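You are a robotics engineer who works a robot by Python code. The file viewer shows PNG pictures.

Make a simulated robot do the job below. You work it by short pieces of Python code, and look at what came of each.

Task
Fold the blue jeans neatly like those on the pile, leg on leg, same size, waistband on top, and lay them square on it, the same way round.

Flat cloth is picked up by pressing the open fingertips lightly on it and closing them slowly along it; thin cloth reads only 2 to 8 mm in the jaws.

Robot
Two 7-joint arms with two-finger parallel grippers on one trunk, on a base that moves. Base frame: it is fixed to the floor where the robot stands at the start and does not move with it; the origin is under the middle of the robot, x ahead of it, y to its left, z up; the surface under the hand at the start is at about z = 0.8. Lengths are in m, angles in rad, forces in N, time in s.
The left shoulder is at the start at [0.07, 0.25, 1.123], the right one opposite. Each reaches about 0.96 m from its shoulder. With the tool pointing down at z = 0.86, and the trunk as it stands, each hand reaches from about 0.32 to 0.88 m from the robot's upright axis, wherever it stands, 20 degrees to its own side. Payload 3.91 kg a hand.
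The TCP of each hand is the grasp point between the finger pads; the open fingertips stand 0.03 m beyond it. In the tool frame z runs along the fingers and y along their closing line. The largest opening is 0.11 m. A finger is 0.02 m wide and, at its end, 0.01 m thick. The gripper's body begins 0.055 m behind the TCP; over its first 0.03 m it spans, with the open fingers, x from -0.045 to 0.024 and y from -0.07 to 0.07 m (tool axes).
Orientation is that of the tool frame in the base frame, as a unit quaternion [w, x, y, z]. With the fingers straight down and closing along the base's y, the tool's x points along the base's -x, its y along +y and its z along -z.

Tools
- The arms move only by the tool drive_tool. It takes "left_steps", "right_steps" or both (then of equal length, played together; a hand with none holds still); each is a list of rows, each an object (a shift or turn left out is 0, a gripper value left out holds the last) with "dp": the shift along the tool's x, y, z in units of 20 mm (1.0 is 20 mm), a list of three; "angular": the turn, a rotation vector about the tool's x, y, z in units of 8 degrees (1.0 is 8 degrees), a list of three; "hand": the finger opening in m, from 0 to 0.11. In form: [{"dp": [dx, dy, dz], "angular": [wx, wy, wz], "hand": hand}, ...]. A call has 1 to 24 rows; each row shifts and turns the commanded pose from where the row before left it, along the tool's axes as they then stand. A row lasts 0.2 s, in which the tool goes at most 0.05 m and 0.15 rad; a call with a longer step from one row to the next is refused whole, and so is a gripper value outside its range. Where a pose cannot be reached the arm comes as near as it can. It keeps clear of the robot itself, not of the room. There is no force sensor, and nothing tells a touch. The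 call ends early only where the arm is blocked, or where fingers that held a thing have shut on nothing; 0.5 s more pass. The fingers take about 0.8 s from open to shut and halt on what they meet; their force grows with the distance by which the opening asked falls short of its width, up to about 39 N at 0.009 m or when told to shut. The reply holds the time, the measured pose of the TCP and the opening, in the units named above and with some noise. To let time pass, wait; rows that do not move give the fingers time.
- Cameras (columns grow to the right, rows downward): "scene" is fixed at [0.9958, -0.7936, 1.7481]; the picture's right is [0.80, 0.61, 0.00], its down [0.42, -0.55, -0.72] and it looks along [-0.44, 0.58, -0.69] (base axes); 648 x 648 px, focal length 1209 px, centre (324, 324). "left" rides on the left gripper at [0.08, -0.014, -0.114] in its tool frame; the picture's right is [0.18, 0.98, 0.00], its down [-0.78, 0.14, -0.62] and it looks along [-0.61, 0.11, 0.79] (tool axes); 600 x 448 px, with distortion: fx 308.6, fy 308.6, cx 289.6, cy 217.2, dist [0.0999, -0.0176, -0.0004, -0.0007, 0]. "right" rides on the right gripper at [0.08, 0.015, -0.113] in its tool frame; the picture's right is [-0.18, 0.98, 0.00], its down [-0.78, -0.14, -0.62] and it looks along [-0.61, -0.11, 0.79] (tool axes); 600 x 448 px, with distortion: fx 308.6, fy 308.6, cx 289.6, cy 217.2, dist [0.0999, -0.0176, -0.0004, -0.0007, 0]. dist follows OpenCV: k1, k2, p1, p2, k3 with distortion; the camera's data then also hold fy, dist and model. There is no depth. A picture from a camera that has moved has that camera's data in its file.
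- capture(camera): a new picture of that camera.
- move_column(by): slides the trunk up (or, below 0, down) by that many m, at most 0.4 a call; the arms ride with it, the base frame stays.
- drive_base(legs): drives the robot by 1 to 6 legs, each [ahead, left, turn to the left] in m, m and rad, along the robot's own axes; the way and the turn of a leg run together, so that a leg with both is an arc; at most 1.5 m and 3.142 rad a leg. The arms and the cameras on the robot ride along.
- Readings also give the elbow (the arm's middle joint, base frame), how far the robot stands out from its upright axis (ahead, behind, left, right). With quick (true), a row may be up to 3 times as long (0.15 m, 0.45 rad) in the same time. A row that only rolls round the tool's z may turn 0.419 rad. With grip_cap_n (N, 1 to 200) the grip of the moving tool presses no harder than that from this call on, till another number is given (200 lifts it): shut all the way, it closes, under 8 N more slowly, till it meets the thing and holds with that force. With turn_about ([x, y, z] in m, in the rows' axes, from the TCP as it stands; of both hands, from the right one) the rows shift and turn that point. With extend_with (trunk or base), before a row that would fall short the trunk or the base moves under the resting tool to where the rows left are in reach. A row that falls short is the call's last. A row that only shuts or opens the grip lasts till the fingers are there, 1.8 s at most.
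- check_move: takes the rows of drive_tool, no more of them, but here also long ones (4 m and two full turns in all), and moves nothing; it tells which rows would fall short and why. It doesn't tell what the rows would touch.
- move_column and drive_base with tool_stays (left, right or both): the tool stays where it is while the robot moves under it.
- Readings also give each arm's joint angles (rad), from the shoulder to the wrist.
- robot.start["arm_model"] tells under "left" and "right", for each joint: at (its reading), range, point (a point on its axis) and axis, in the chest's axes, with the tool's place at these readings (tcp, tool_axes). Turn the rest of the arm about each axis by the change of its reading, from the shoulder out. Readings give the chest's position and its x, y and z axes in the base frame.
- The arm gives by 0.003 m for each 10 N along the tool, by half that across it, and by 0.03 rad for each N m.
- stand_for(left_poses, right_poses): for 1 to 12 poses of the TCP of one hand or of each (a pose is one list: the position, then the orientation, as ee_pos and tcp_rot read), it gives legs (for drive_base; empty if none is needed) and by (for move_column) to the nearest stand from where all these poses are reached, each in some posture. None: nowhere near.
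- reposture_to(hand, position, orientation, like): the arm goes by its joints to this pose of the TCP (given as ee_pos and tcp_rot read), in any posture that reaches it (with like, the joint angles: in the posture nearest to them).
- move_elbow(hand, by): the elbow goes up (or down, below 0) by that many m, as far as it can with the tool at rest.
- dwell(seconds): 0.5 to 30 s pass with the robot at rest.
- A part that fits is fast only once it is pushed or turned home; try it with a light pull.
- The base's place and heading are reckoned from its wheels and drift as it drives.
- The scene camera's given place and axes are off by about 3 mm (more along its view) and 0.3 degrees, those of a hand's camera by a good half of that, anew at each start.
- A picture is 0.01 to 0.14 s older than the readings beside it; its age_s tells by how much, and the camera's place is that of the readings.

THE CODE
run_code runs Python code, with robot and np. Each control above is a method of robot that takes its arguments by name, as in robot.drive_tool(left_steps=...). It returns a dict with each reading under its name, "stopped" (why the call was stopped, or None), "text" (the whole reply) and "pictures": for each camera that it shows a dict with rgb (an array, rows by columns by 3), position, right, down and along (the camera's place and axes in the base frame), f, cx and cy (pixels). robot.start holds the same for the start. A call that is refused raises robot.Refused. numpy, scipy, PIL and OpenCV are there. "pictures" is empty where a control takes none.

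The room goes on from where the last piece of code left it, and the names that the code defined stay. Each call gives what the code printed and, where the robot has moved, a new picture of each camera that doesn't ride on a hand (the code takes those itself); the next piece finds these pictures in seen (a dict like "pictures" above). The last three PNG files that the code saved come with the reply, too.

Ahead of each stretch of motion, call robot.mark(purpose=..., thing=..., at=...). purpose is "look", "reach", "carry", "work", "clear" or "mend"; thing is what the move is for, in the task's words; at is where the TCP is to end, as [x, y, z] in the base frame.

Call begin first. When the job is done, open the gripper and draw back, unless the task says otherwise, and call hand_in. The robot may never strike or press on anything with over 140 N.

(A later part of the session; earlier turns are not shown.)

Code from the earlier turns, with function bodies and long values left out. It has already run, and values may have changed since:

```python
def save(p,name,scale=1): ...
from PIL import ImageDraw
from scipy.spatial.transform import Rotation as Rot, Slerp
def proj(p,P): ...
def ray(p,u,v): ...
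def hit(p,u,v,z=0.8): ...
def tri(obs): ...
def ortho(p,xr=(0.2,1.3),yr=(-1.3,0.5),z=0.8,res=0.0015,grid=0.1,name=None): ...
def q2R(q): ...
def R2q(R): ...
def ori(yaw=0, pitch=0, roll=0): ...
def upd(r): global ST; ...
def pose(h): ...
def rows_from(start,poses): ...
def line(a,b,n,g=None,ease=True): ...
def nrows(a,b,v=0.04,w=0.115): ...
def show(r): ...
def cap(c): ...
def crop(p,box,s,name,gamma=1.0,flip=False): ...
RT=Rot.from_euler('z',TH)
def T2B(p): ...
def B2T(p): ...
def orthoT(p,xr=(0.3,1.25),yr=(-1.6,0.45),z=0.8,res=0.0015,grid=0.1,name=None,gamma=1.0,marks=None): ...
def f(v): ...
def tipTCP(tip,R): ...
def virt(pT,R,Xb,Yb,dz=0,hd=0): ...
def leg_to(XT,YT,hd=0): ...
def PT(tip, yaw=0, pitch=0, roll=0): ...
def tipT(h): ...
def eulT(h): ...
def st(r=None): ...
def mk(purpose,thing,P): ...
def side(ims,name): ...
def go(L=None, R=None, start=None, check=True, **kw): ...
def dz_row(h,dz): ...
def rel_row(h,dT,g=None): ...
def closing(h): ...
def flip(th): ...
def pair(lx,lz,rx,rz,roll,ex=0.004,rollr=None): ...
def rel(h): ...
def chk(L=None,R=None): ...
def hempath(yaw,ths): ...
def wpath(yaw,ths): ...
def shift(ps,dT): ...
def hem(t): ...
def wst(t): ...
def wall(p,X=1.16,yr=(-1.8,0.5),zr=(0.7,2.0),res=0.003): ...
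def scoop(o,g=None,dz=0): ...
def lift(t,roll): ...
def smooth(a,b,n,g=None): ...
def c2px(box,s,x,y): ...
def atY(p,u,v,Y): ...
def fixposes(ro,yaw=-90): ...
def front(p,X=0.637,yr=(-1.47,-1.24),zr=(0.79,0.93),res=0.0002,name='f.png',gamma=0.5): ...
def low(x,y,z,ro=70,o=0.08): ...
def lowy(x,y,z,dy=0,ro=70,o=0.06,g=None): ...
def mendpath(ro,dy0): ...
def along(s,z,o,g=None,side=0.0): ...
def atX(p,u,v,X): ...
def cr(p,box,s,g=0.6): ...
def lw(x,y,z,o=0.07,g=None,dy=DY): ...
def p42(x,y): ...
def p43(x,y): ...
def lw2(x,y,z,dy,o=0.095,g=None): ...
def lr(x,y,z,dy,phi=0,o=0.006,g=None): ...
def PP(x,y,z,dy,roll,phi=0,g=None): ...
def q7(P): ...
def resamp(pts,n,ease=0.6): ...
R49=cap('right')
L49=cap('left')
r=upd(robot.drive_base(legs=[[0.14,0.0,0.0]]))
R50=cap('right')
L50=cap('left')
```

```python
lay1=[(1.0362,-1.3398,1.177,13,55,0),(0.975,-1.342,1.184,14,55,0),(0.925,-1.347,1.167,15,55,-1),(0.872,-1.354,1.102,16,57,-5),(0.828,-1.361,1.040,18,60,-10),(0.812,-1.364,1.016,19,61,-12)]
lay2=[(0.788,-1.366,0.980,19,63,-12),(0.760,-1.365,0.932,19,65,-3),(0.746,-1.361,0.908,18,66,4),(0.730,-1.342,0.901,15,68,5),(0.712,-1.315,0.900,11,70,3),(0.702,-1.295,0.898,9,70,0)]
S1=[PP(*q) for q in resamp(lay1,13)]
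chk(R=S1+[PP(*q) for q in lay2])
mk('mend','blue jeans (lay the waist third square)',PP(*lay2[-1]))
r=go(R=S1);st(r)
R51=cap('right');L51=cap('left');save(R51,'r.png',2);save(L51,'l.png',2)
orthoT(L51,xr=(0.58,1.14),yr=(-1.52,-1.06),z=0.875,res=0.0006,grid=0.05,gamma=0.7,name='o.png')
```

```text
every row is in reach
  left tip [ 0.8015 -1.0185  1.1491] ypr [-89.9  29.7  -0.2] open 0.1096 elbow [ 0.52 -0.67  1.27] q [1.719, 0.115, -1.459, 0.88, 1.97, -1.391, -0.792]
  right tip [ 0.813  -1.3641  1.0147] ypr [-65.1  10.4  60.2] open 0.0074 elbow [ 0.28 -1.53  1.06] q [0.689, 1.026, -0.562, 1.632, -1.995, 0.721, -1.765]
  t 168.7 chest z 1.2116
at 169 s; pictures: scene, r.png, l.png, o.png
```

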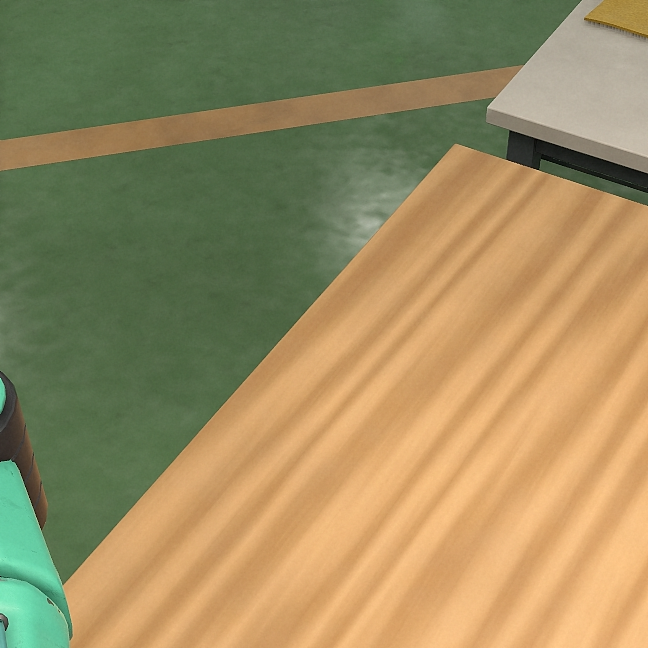

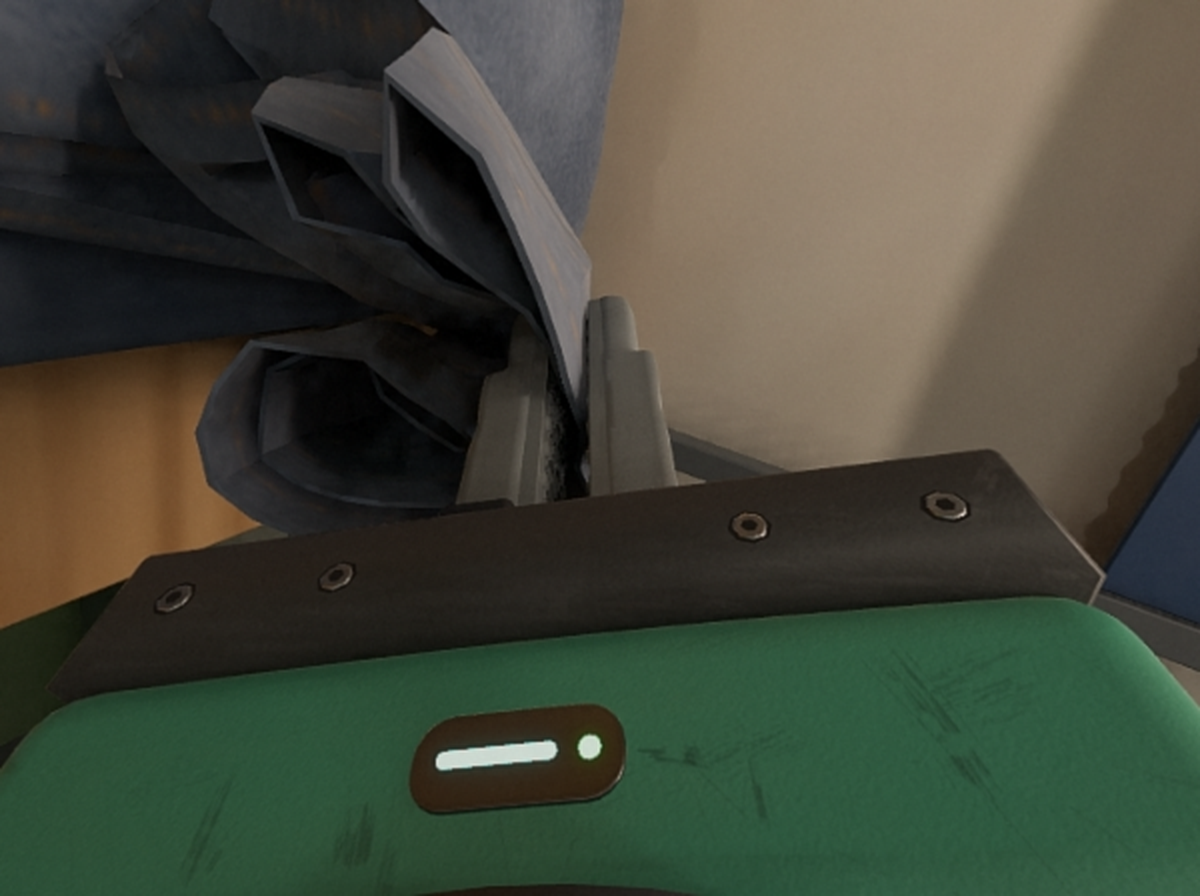

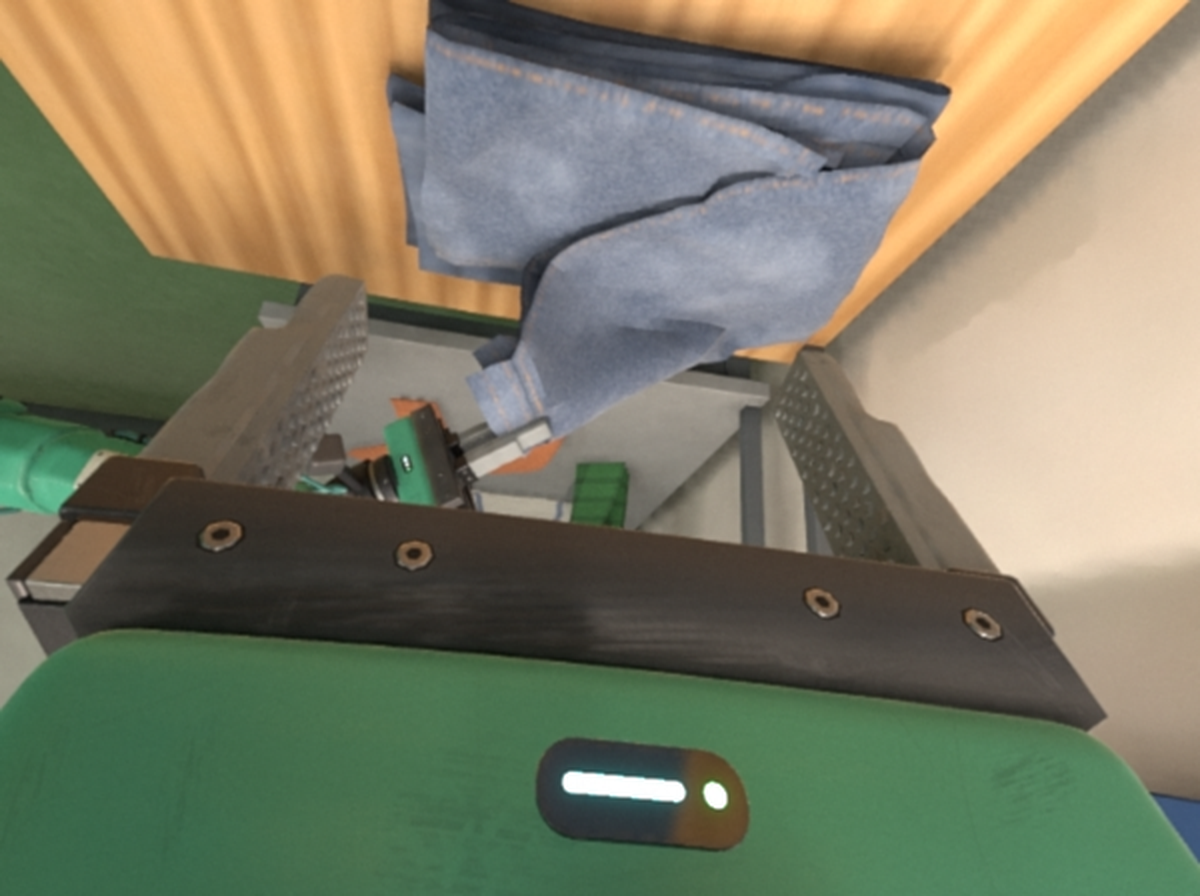

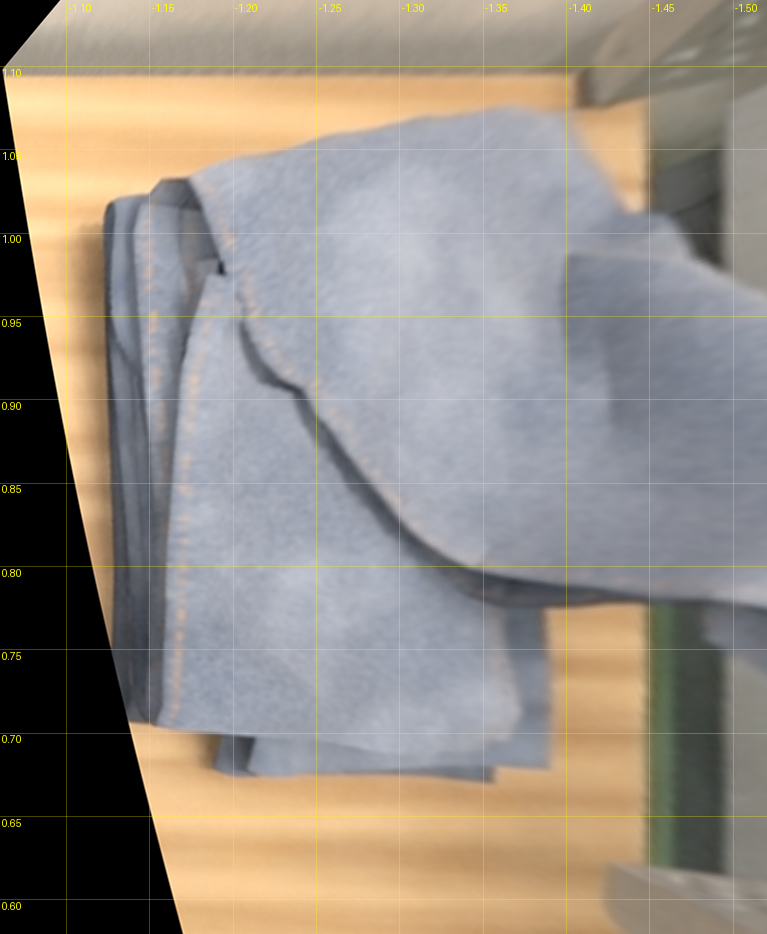

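```python
for X in (0.75,0.77,0.79,0.81):
    print(X,[np.round(atX(R51,u/2,v/2,X),3).tolist() for u,v in [(375,358),(250,343),(197,430),(210,485),(290,535)]])
# left corners, both cameras
cr(L51,(210,110,380,240),7,0.7).save('c.png')
cr(R51,(0,0,330,290),4,0.42).save('d.png')
for a,b in [((385/2,70/2),(466/2,380/2)),((253/2,112/2),(474/2,354/2))]:
    X,e=tri([(R51,*a),(L51,*b)]);print(B2T(X).round(3),np.round(e,4))
```

```text
0.75 [[0.75, -1.363, 1.005], [0.75, -1.37, 0.974], [0.75, -1.394, 0.957], [0.75, -1.406, 0.961], [0.75, -1.409, 0.986]]
0.77 [[0.77, -1.372, 0.987], [0.77, -1.379, 0.947], [0.77, -1.41, 0.927], [0.77, -1.425, 0.932], [0.77, -1.428, 0.963]]
0.79 [[0.79, -1.38, 0.968], [0.79, -1.389, 0.921], [0.79, -1.425, 0.897], [0.79, -1.444, 0.902], [0.79, -1.447, 0.939]]
0.81 [[0.81, -1.388, 0.949], [0.81, -1.399, 0.895], [0.81, -1.441, 0.866], [0.81, -1.462, 0.873], [0.81, -1.466, 0.916]]
[ 0.744 -1.321  1.014] [0.0034 0.0034]
[ 0.746 -1.33   0.986] [0.0032 0.0032]
at 169 s; pictures: c.png, d.png
```

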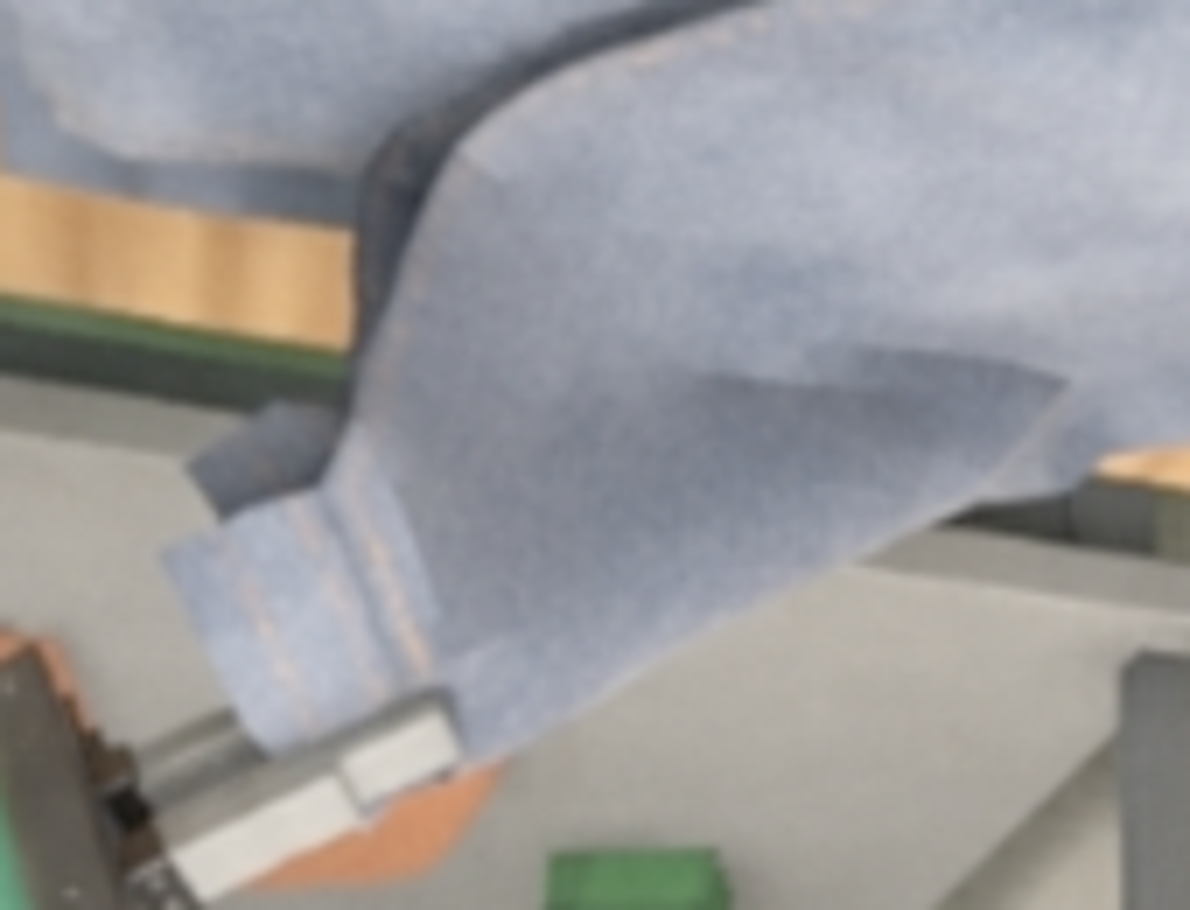

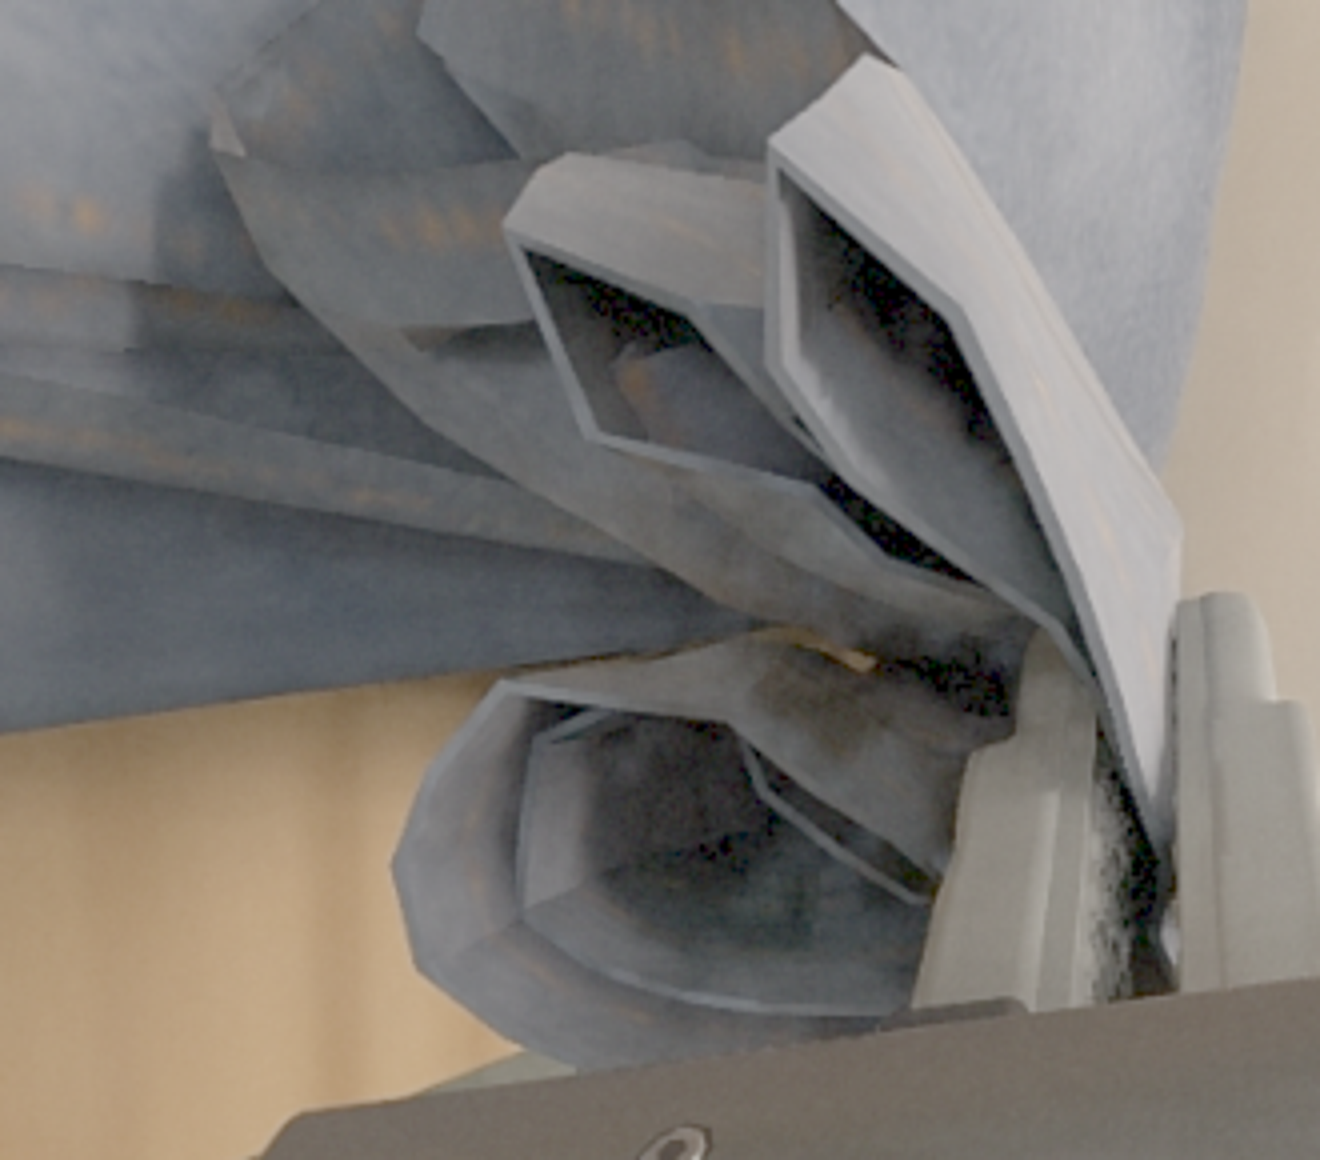

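```python
pR,RR=pose('right');tipR=pR+0.03*RR.apply([0,0,1])
cs=[((768/4,142/4),(210+162/7,110+553/7)),((505/4,226/4),(210+188/7,110+465/7)),((868/4,57/4),(210+325/7,110+483/7))]
loc=[]
for a,b in cs:
    X,e=tri([(R51,*a),(L51,*b)]);l=RR.inv().apply(X-tipR);loc.append(l);print(B2T(X).round(3),np.round(e,4),'local',l.round(3))
def PL(tip,alpha,pitch,spin,flip=False,g=None):
    # left hand pointing to the right (-Y), turned toward +X by alpha, pitched down; jaws upright, top leaning to the wall by spin
    a=np.radians(alpha);p=np.radians(pitch)
    z=np.array([np.sin(a)*np.cos(p),-np.cos(a)*np.cos(p),-np.sin(p)])
    up=np.array([np.sin(a)*np.sin(p),-np.cos(a)*np.sin(p),np.cos(p)]);fw=np.array([np.cos(a),np.sin(a),0])
    u=np.cos(np.radians(spin))*up+np.sin(np.radians(spin))*fw
    y=u if flip else -u;x=np.cross(y,z)
    R=Rot.from_matrix(np.stack([x,y,z],1))
    return (T2B(tipTCP(np.array(tip,float),R)),RT*R,g)
for flip in (False,True):
    pre=PL([0.735,-1.27,1.02],19,5,24,flip);gr=PL([0.765,-1.345,1.015],19,5,24,flip)
    n=nrows(pose('left'),pre);print(flip,n)
    chk(L=line(pose('left'),pre,18,0.09)+line(pre,gr,4))
```

```text
[ 0.744 -1.321  1.013] [0.0029 0.0029] local [ 0.067 -0.013 -0.044]
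[ 0.746 -1.33   0.986] [0.0028 0.0028] local [ 0.064 -0.039 -0.032]
[ 0.777 -1.309  0.995] [0.0039 0.0039] local [ 0.067 -0.012 -0.004]
False 21
every row is in reach
True 12
every row is in reach
at 169 s; pictures: scene
```

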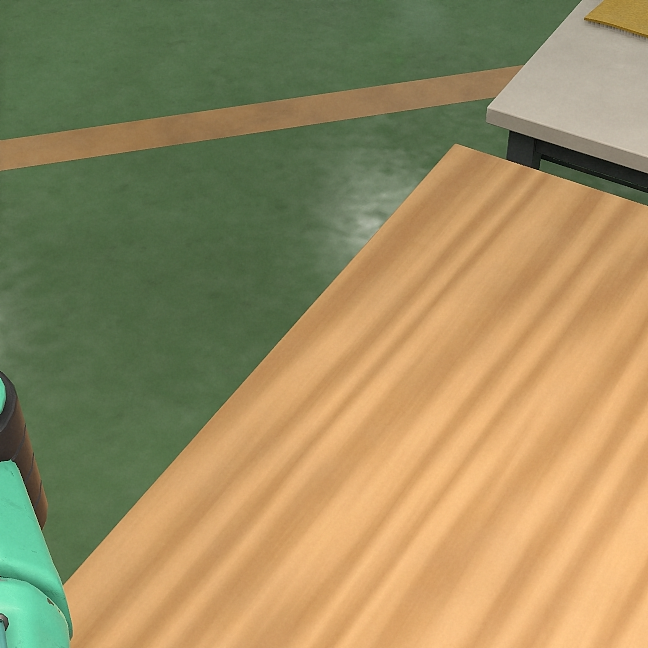

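```python
def relL(Rp,loc,pitch=0,g=None):
    # left pose from the right's: fingertip centre at loc in the right's fingertip frame, pointing along -x of it, pitched down by 'pitch'
    p,R=Rp[:2];tip=p+0.03*R.apply([0,0,1])
    M=Rot.from_matrix(np.array([[0,0,-1],[0,1,0],[1,0,0]],float))   # columns: xL=+zR, yL=+yR, zL=-xR
    RL=R*Rot.from_euler('z',pitch,degrees=True)*M
    t=tip+R.apply(loc);return (t-0.03*RL.apply([0,0,1]),RL,g)
RP=PP(0.811,-1.365,1.013,20,63,3)
pre=relL(RP,[0.095,-0.022,-0.018]);gr=relL(RP,[0.034,-0.022,-0.018])
print(B2T(pre[0]+0.03*pre[1].apply([0,0,1])).round(3),RT.inv().apply(pre[1].apply([0,0,1])).round(2),RT.inv().apply(pre[1].apply([1,0,0])).round(2))
n=13
Ls=line(pose('left'),pre,n,0.09);Rs=line(pose('right'),RP,n)
chk(L=Ls+line(pre,gr,3)+[gr[:2]+(0.0,)],R=Rs+[RP]*4)
# look ahead: both hands down and to the left
fut=[((0.785,-1.372,0.975,21,65,3),8),((0.758,-1.378,0.935,22,68,5),18),((0.742,-1.362,0.912,20,69,7),21),((0.718,-1.328,0.903,14,70,7),22),((0.702,-1.295,0.899,9,70,6),22)]
FR=[PP(*q) for q,_ in fut];FL=[relL(P,[0.042,-0.006,-0.018],pt,0.0) for P,(q,pt) in zip(FR,fut)]
chk(L=[Ls[4],Ls[8],Ls[-1],gr,gr[:2]+(0.0,)]+FL,R=[Rs[4],Rs[8],RP,RP,RP]+FR)
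```

```text
[ 0.756 -1.283  1.006] [ 0.32 -0.95 -0.05] [ 0.84  0.3  -0.45]
left hand would fall short: row 16 (row 16: the arm would meet the robot's body; short by 0.018 m and 0.0 rad; another posture of the arm reaches the last pose; with extend_with the robot looks for a place from which the rows are in reach)
left hand would fall short: row 4 (row 4: the arm would meet the robot's body; short by 0.018 m and 0.0 rad; another posture of the arm reaches the last pose; with extend_with the robot looks for a place from which the rows are in reach)
at 169 s; pictures: scene
```

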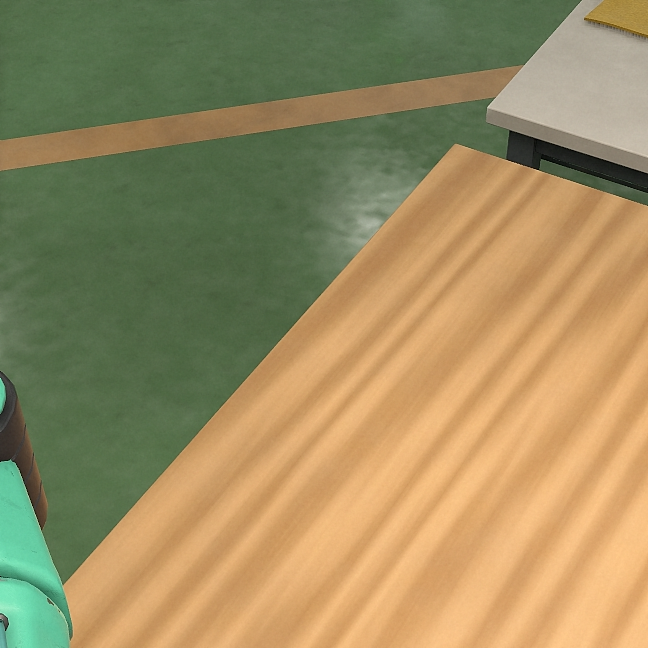

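```python
def ok(L=None,R=None):
    args={}
    for h,ps in(('left',L),('right',R)):
        if ps: args[h+'_steps']=rows_from(pose(h),ps)
    t=robot.check_move(**args)['text'];return 'ok' if t.startswith('every') else t[:110]
for x,y,z,o in [(0.038,-0.022,-0.018,0.09),(0.042,-0.022,-0.018,0.09),(0.038,-0.022,-0.012,0.08),(0.034,-0.022,-0.012,0.08),(0.034,-0.022,-0.018,0.07),(0.038,-0.015,-0.014,0.09)]:
    g=relL(RP,[x,y,z],0,o);p0=relL(RP,[0.095,y,z],0,o)
    cl=[relL(RP,[x+0.002*i,y+(-0.007-y)*i/4,z],0,o*(1-i/4)) for i in range(1,5)]
    print(x,y,z,o,ok(L=[Ls[4],Ls[8],p0,g]+cl,R=[Rs[4],Rs[8]]+[RP]*6))
```

```text
0.038 -0.022 -0.018 0.09 left hand would fall short: row 4 (row 4: the arm would meet the robot's body; short by 0.014 m and 0.0 rad; a
0.042 -0.022 -0.018 0.09 ok
0.038 -0.022 -0.012 0.08 left hand would fall short: row 4 (row 4: the arm would meet the robot's body; short by 0.017 m and 0.0 rad; a
0.034 -0.022 -0.012 0.08 left hand would fall short: row 4 (row 4: the arm would meet the robot's body; short by 0.02 m and 0.0 rad; an
0.034 -0.022 -0.018 0.07 left hand would fall short: row 4 (row 4: the arm would meet the robot's body; short by 0.018 m and 0.0 rad; a
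0.038 -0.015 -0.014 0.09 left hand would fall short: row 4 (row 4: the arm would meet the robot's body; short by 0.014 m and 0.0 rad; a
at 169 s; pictures: scene
```

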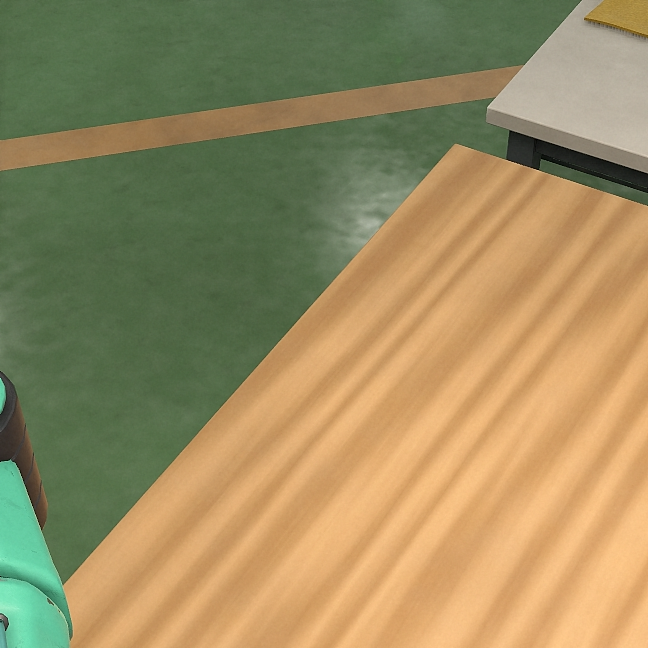

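```python
pre=relL(RP,[0.092,-0.022,-0.018])
Ls=line(pose('left'),pre,13,0.09);Rs=line(pose('right'),RP,13)
mk('mend','blue jeans (left corner of the waistband)',relL(RP,[0.043,-0.022,-0.018]))
r=go(L=Ls,R=Rs);st(r);print(r['stopped'])
R52=cap('right');L52=cap('left');save(R52,'r.png',2);save(L52,'l.png',2)
```

```text
left tip [ 0.7572 -1.2849  1.0054] ypr [-160.2   26.9   87.3] open 0.0916 elbow [ 0.45 -0.79  0.99] q [0.953, -0.194, -1.019, 0.963, 1.845, -0.347, -2.243]
  right tip [ 0.8102 -1.3648  1.0136] ypr [-71.4  -2.6  63.3] open 0.0073 elbow [ 0.27 -1.52  1.04] q [0.618, 1.002, -0.478, 1.637, -1.977, 0.691, -1.573]
  t 172.5 chest z 1.2112
None
at 173 s; pictures: scene, r.png, l.png
```

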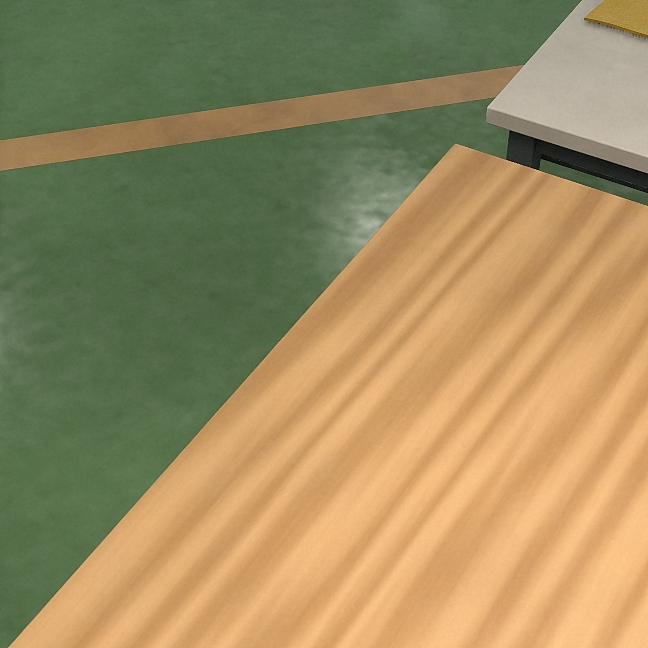

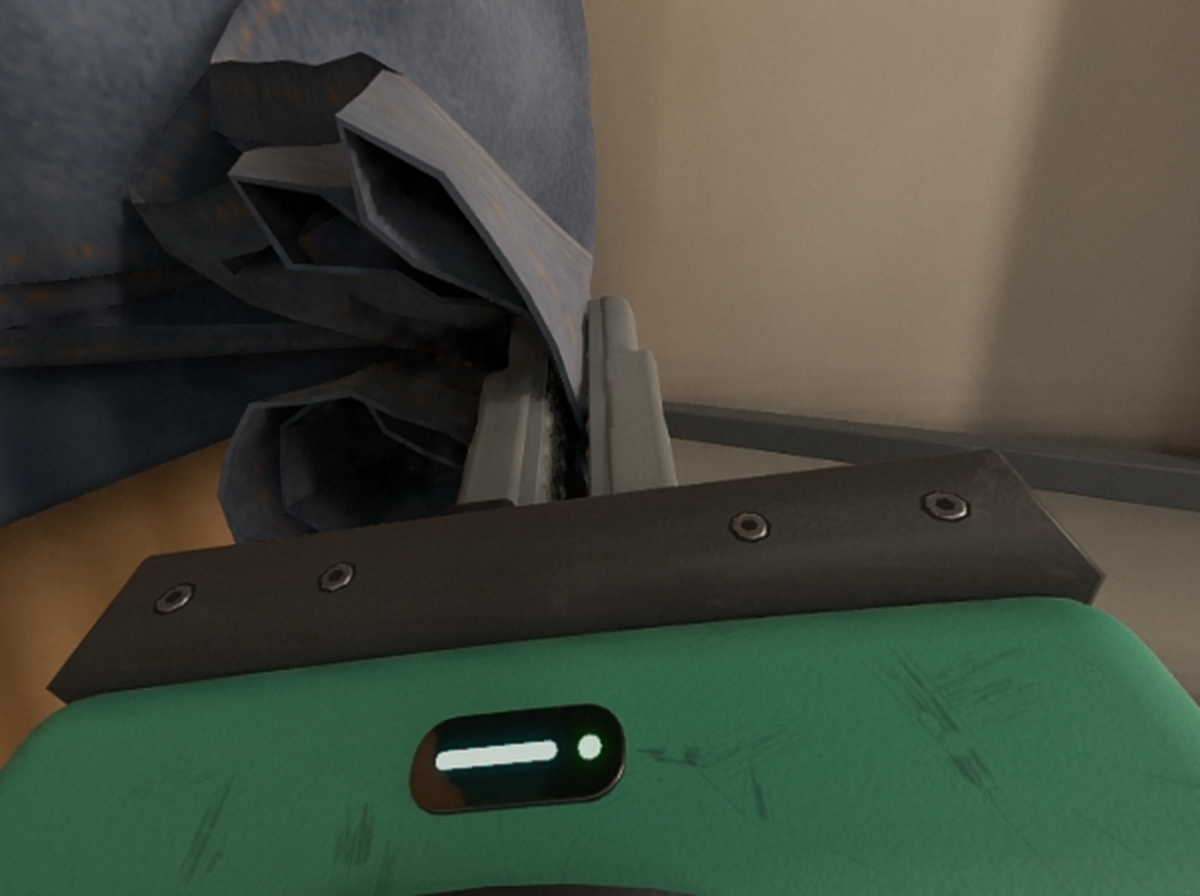

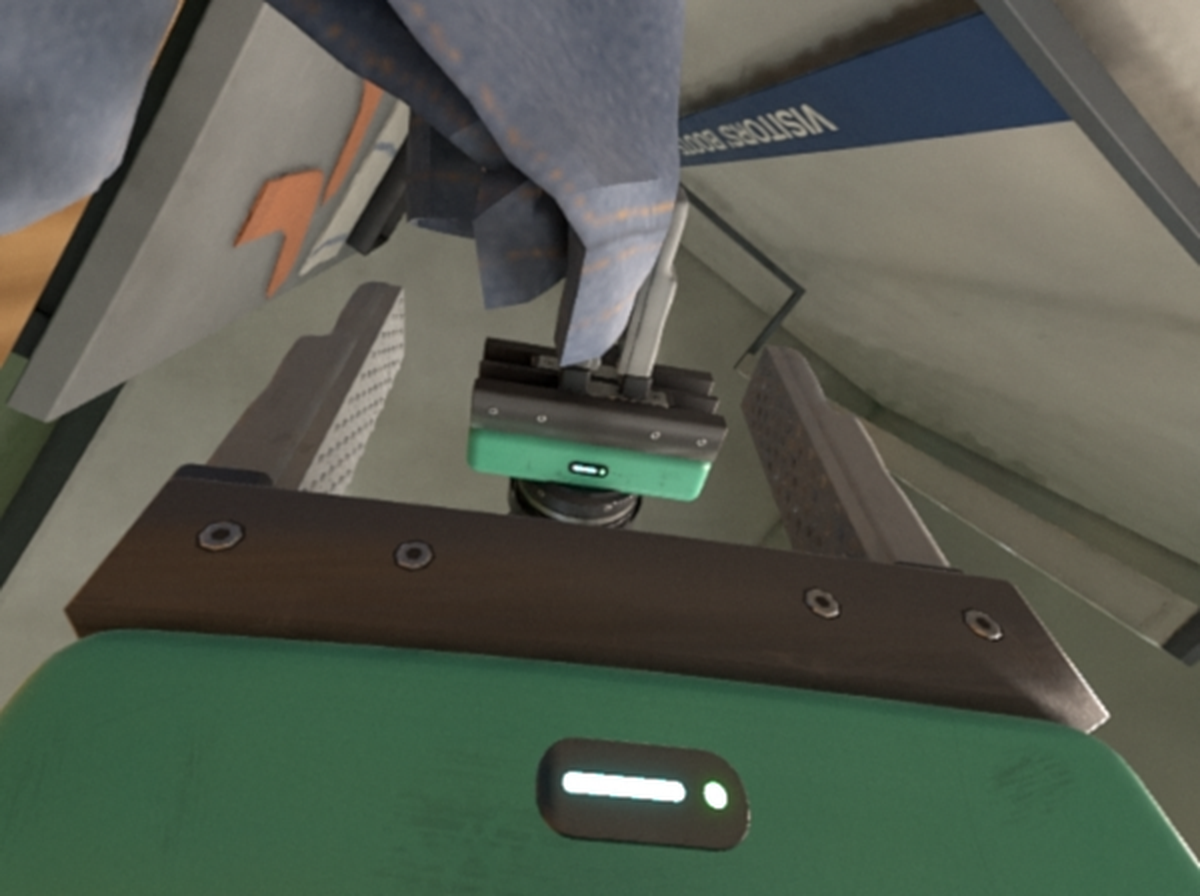

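```python
pR,RR=pose('right');tipR=pR+0.03*RR.apply([0,0,1])
pL,RL_=pose('left');tipL=pL+0.03*RL_.apply([0,0,1])
cs=[((337,116),(563,365)),((228,175),(485,308)),((386,68),(588,248)),((246,152),(474,218))]
for a,b in cs:
    X,e=tri([(R52,a[0]/2,a[1]/2),(L52,b[0]/2,b[1]/2)]);print(B2T(X).round(3),np.round(e,4),'R-local',RR.inv().apply(X-tipR).round(3),'L-local',RL_.inv().apply(X-tipL).round(3))
print('left tip in R',RR.inv().apply(tipL-tipR).round(4))
im=cr(L52,(170,40,400,230),5,0.6);d=ImageDraw.Draw(im)
for l in ([0,0.01,0],[0.01,0.013,0],[0.01,0,-0.04]):
    u=proj(L52,tipR+RR.apply(l));u=np.ravel(u);d.ellipse([(u[0]-170)*5-4,(u[1]-40)*5-4,(u[0]-170)*5+4,(u[1]-40)*5+4],outline='red')
im.save('c.png')
```

```text
[ 0.744 -1.318  1.014] [0.0006 0.0006] R-local [ 0.065 -0.023 -0.041] L-local [-0.025 -0.001  0.027]
[ 0.745 -1.325  0.985] [0.0003 0.0003] R-local [ 0.058 -0.05  -0.03 ] L-local [-0.013 -0.028  0.035]
[ 0.777 -1.306  0.996] [0.0018 0.0018] R-local [ 0.066 -0.024 -0.002] L-local [ 0.014 -0.002  0.026]
[ 0.764 -1.319  0.967] [0.0019 0.0019] R-local [ 0.056 -0.057 -0.004] L-local [ 0.013 -0.035  0.036]
left tip in R [ 0.0922 -0.0221 -0.0165]
at 173 s; pictures: c.png
```

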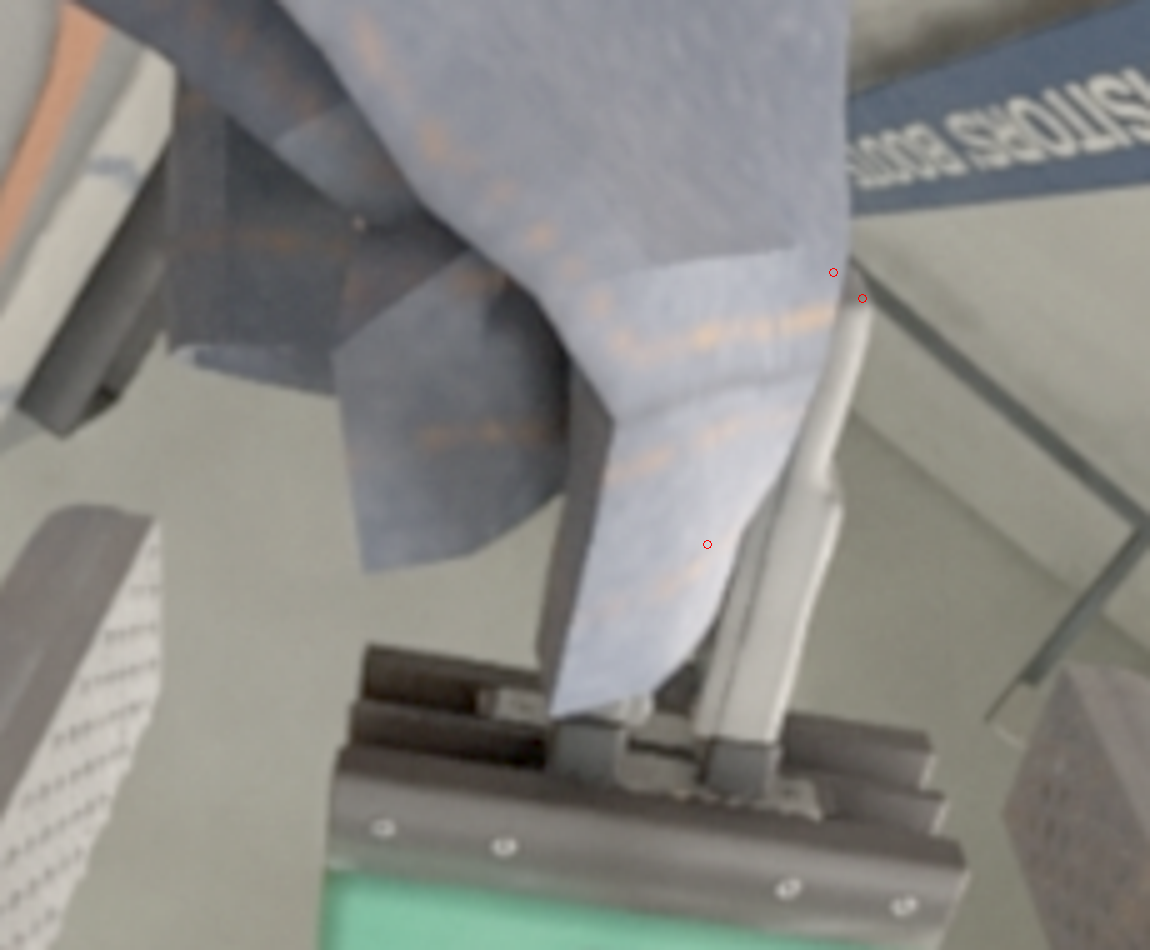

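```python
g0=relL(RP,[0.0445,-0.027,-0.016],-10,0.09)
ent=line(pose('left'),g0,4,0.09)
cl=[relL(RP,[0.0445,y,-0.016],-10,o) for y,o in [(-0.026,0.072),(-0.023,0.054),(-0.020,0.038),(-0.016,0.024),(-0.013,0.0),(-0.012,0.0)]]
print(ok(L=ent+cl))
mk('mend','blue jeans (left corner of the waistband)',cl[-1])
r=go(L=ent+cl)
if r:
    st(r);print(r['stopped'])
    R53=cap('right');L53=cap('left');save(R53,'r.png',2);save(L53,'l.png',2)
```

```text
left hand would fall short: row 4 (row 4: the arm would meet the robot's body; short by 0.01 m and 0.035 rad; 
NOT RUN: left hand would fall short: row 4 (row 4: the arm would meet the robot's body; short by 0.01 m and 0.035 rad; another posture of the arm reaches the last pose; with extend_with the robot looks for a place from which the rows are in reach)
at 173 s; pictures: scene
```

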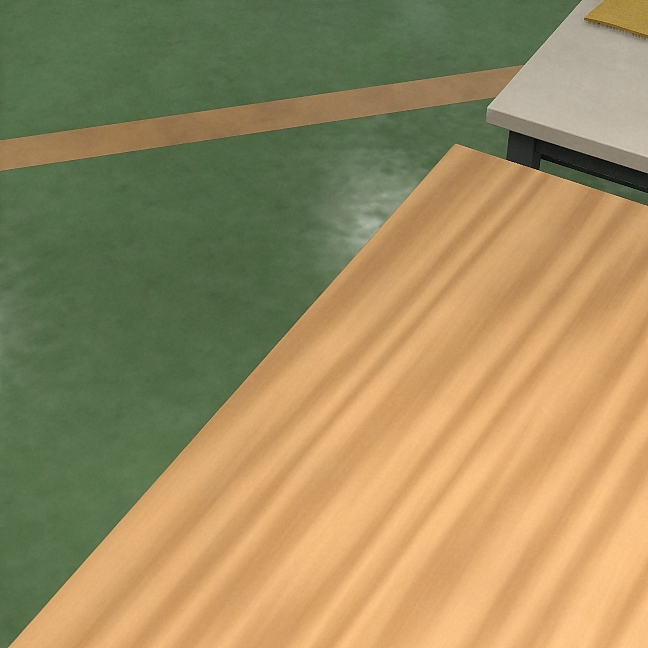

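```python
def ok(L=None,R=None):
    args={}
    for h,ps in(('left',L),('right',R)):
        if ps: args[h+'_steps']=rows_from(pose(h),ps)
    t=robot.check_move(**args)['text'];return 'ok' if t.startswith('every') else t[:150]
RN=pose('right')+(None,)
for x,z in [(0.042,-0.016),(0.043,-0.016),(0.042,-0.012)]:
    g0=relL(RN,[x,-0.027,z],0,0.09)
    cl=[relL(RN,[x,y,z],0,o) for y,o in [(-0.026,0.072),(-0.023,0.054),(-0.020,0.038),(-0.016,0.024),(-0.013,0.0),(-0.012,0.0)]]
    print(x,z,ok(L=line(pose('left'),g0,4,0.09)+cl))
for x,pm in [(0.046,22),(0.050,22),(0.055,22),(0.048,10)]:
    FL=[relL(P,[x,-0.006,-0.016],pt*pm/22,0.0) for P,(q,pt) in zip(FR,fut)]
    print(x,pm,ok(L=[g0,cl[-1]]+FL,R=[RN,RN]+FR))
```

```text
0.042 -0.016 ok
0.043 -0.016 ok
0.042 -0.012 ok
0.046 22 ok
0.05 22 ok
0.055 22 ok
0.048 10 ok
at 173 s; pictures: scene
```

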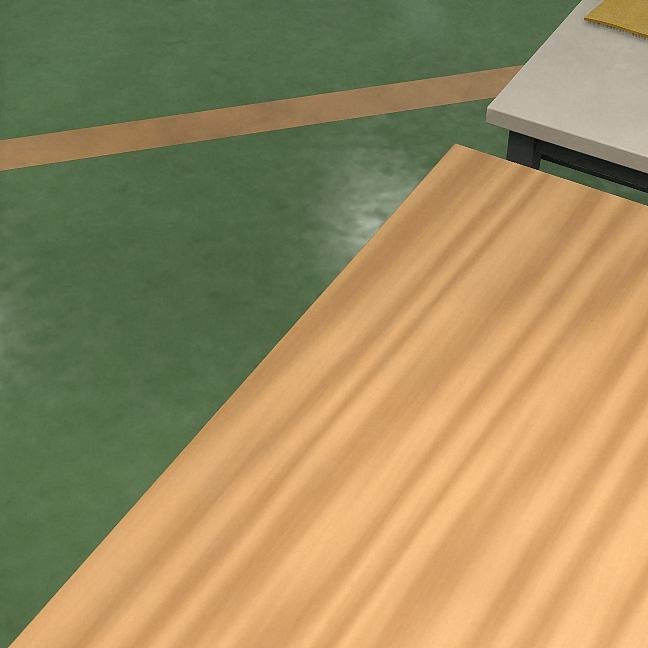

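```python
x,z=0.0425,-0.0155
g0=relL(RN,[x,-0.027,z],0,0.09)
ent=smooth(pose('left'),g0,4,0.09)
cl=[relL(RN,[x,y,z],0,o) for y,o in [(-0.026,0.072),(-0.023,0.054),(-0.020,0.038),(-0.016,0.024),(-0.013,0.0),(-0.012,0.0)]]
mk('mend','blue jeans (left corner of the waistband)',cl[-1])
r=go(L=ent+cl)
if r:
    st(r);print(r['stopped'])
    R53=cap('right');L53=cap('left');save(R53,'r.png',2);save(L53,'l.png',2)
```

```text
left tip [ 0.778  -1.3319  1.0113] ypr [-159.9   27.    86.7] open 0.0257 elbow [ 0.45 -0.85  1.04] q [1.049, -0.356, -1.0, 0.66, 2.115, -0.384, -2.536]
  right tip [ 0.8105 -1.3651  1.0139] ypr [-71.3  -2.6  63.4] open 0.0073 elbow [ 0.27 -1.52  1.04] q [0.618, 1.002, -0.478, 1.635, -1.979, 0.691, -1.573]
  t 176.5 chest z 1.2125
None
at 177 s; pictures: scene, r.png, l.png
```

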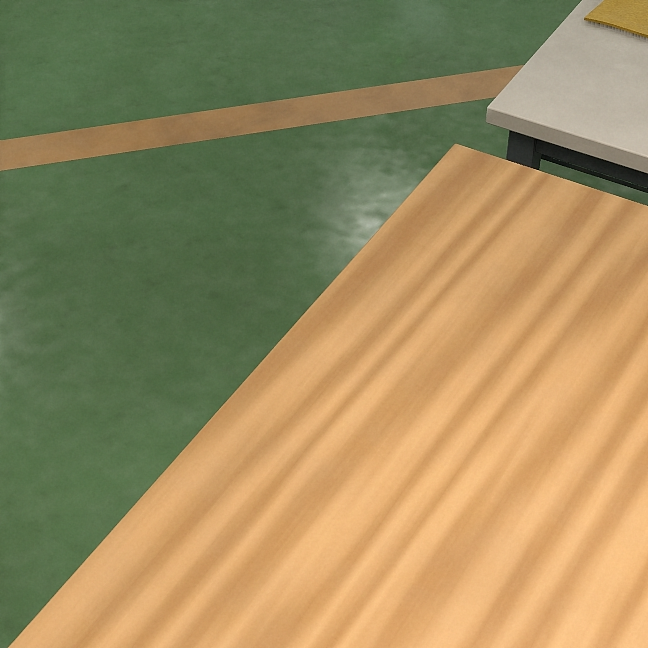

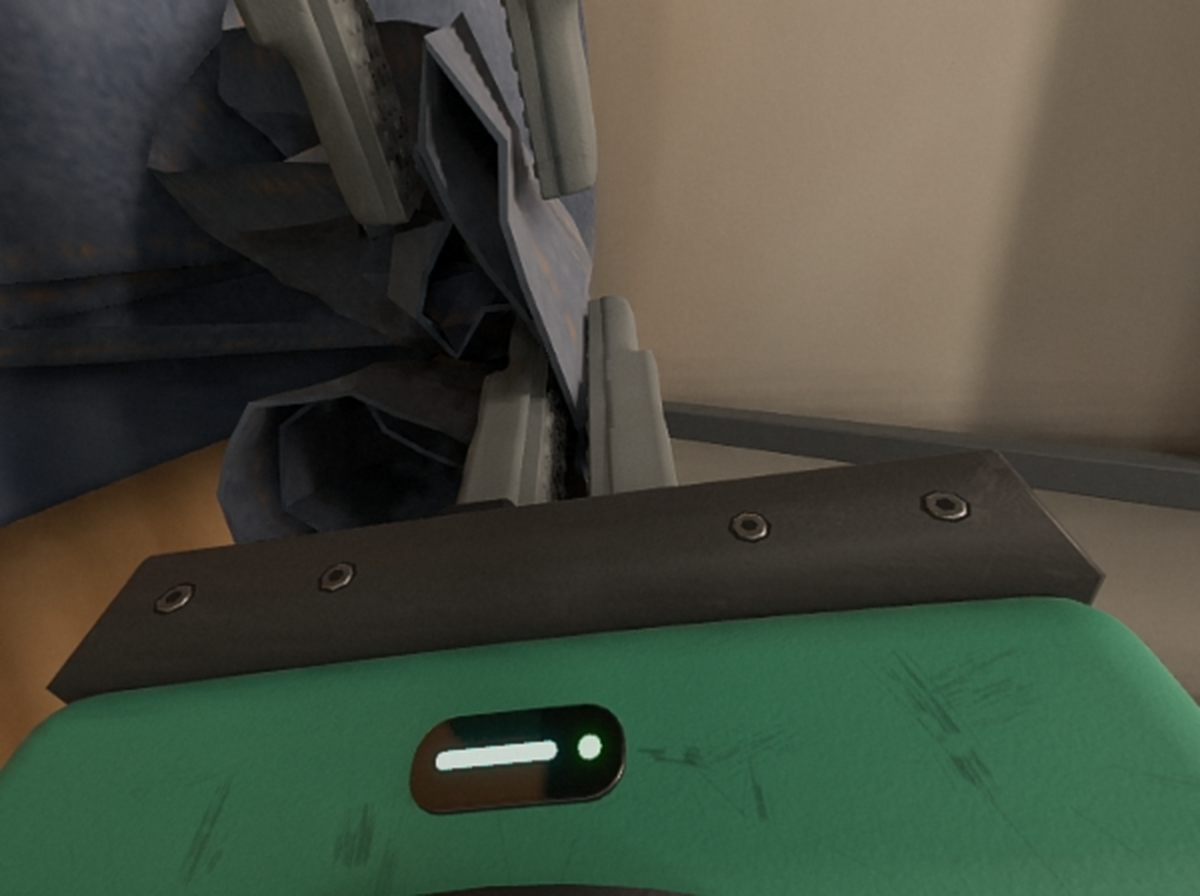

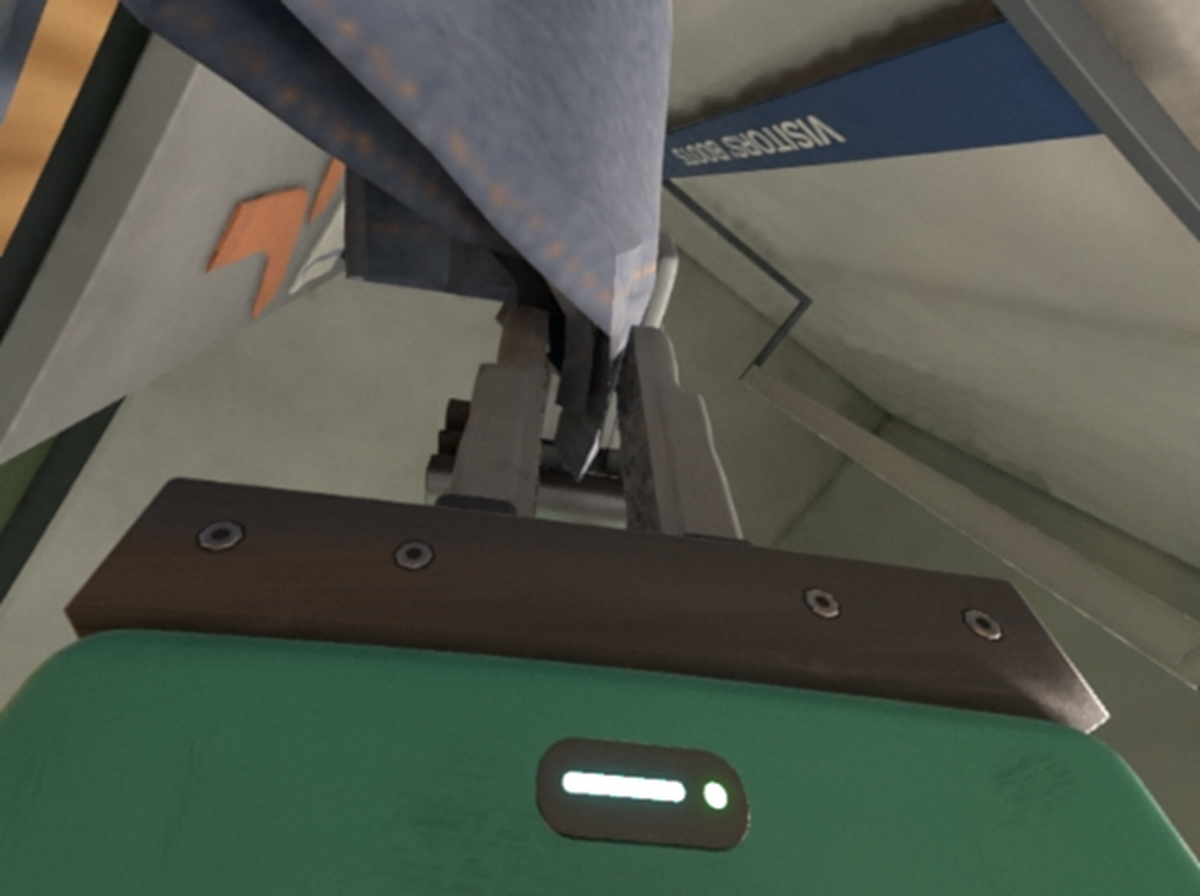

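```python
c=robot.capture(camera='right');print(c['text'][:600])
R53=cap('right');L53=cap('left')
cr(R53,(110,0,330,210),6,0.42).save('d.png')
cr(L53,(200,90,370,270),7,0.42).save('c.png')
```

```text
taken
at 178 s; pictures: d.png, c.png
```

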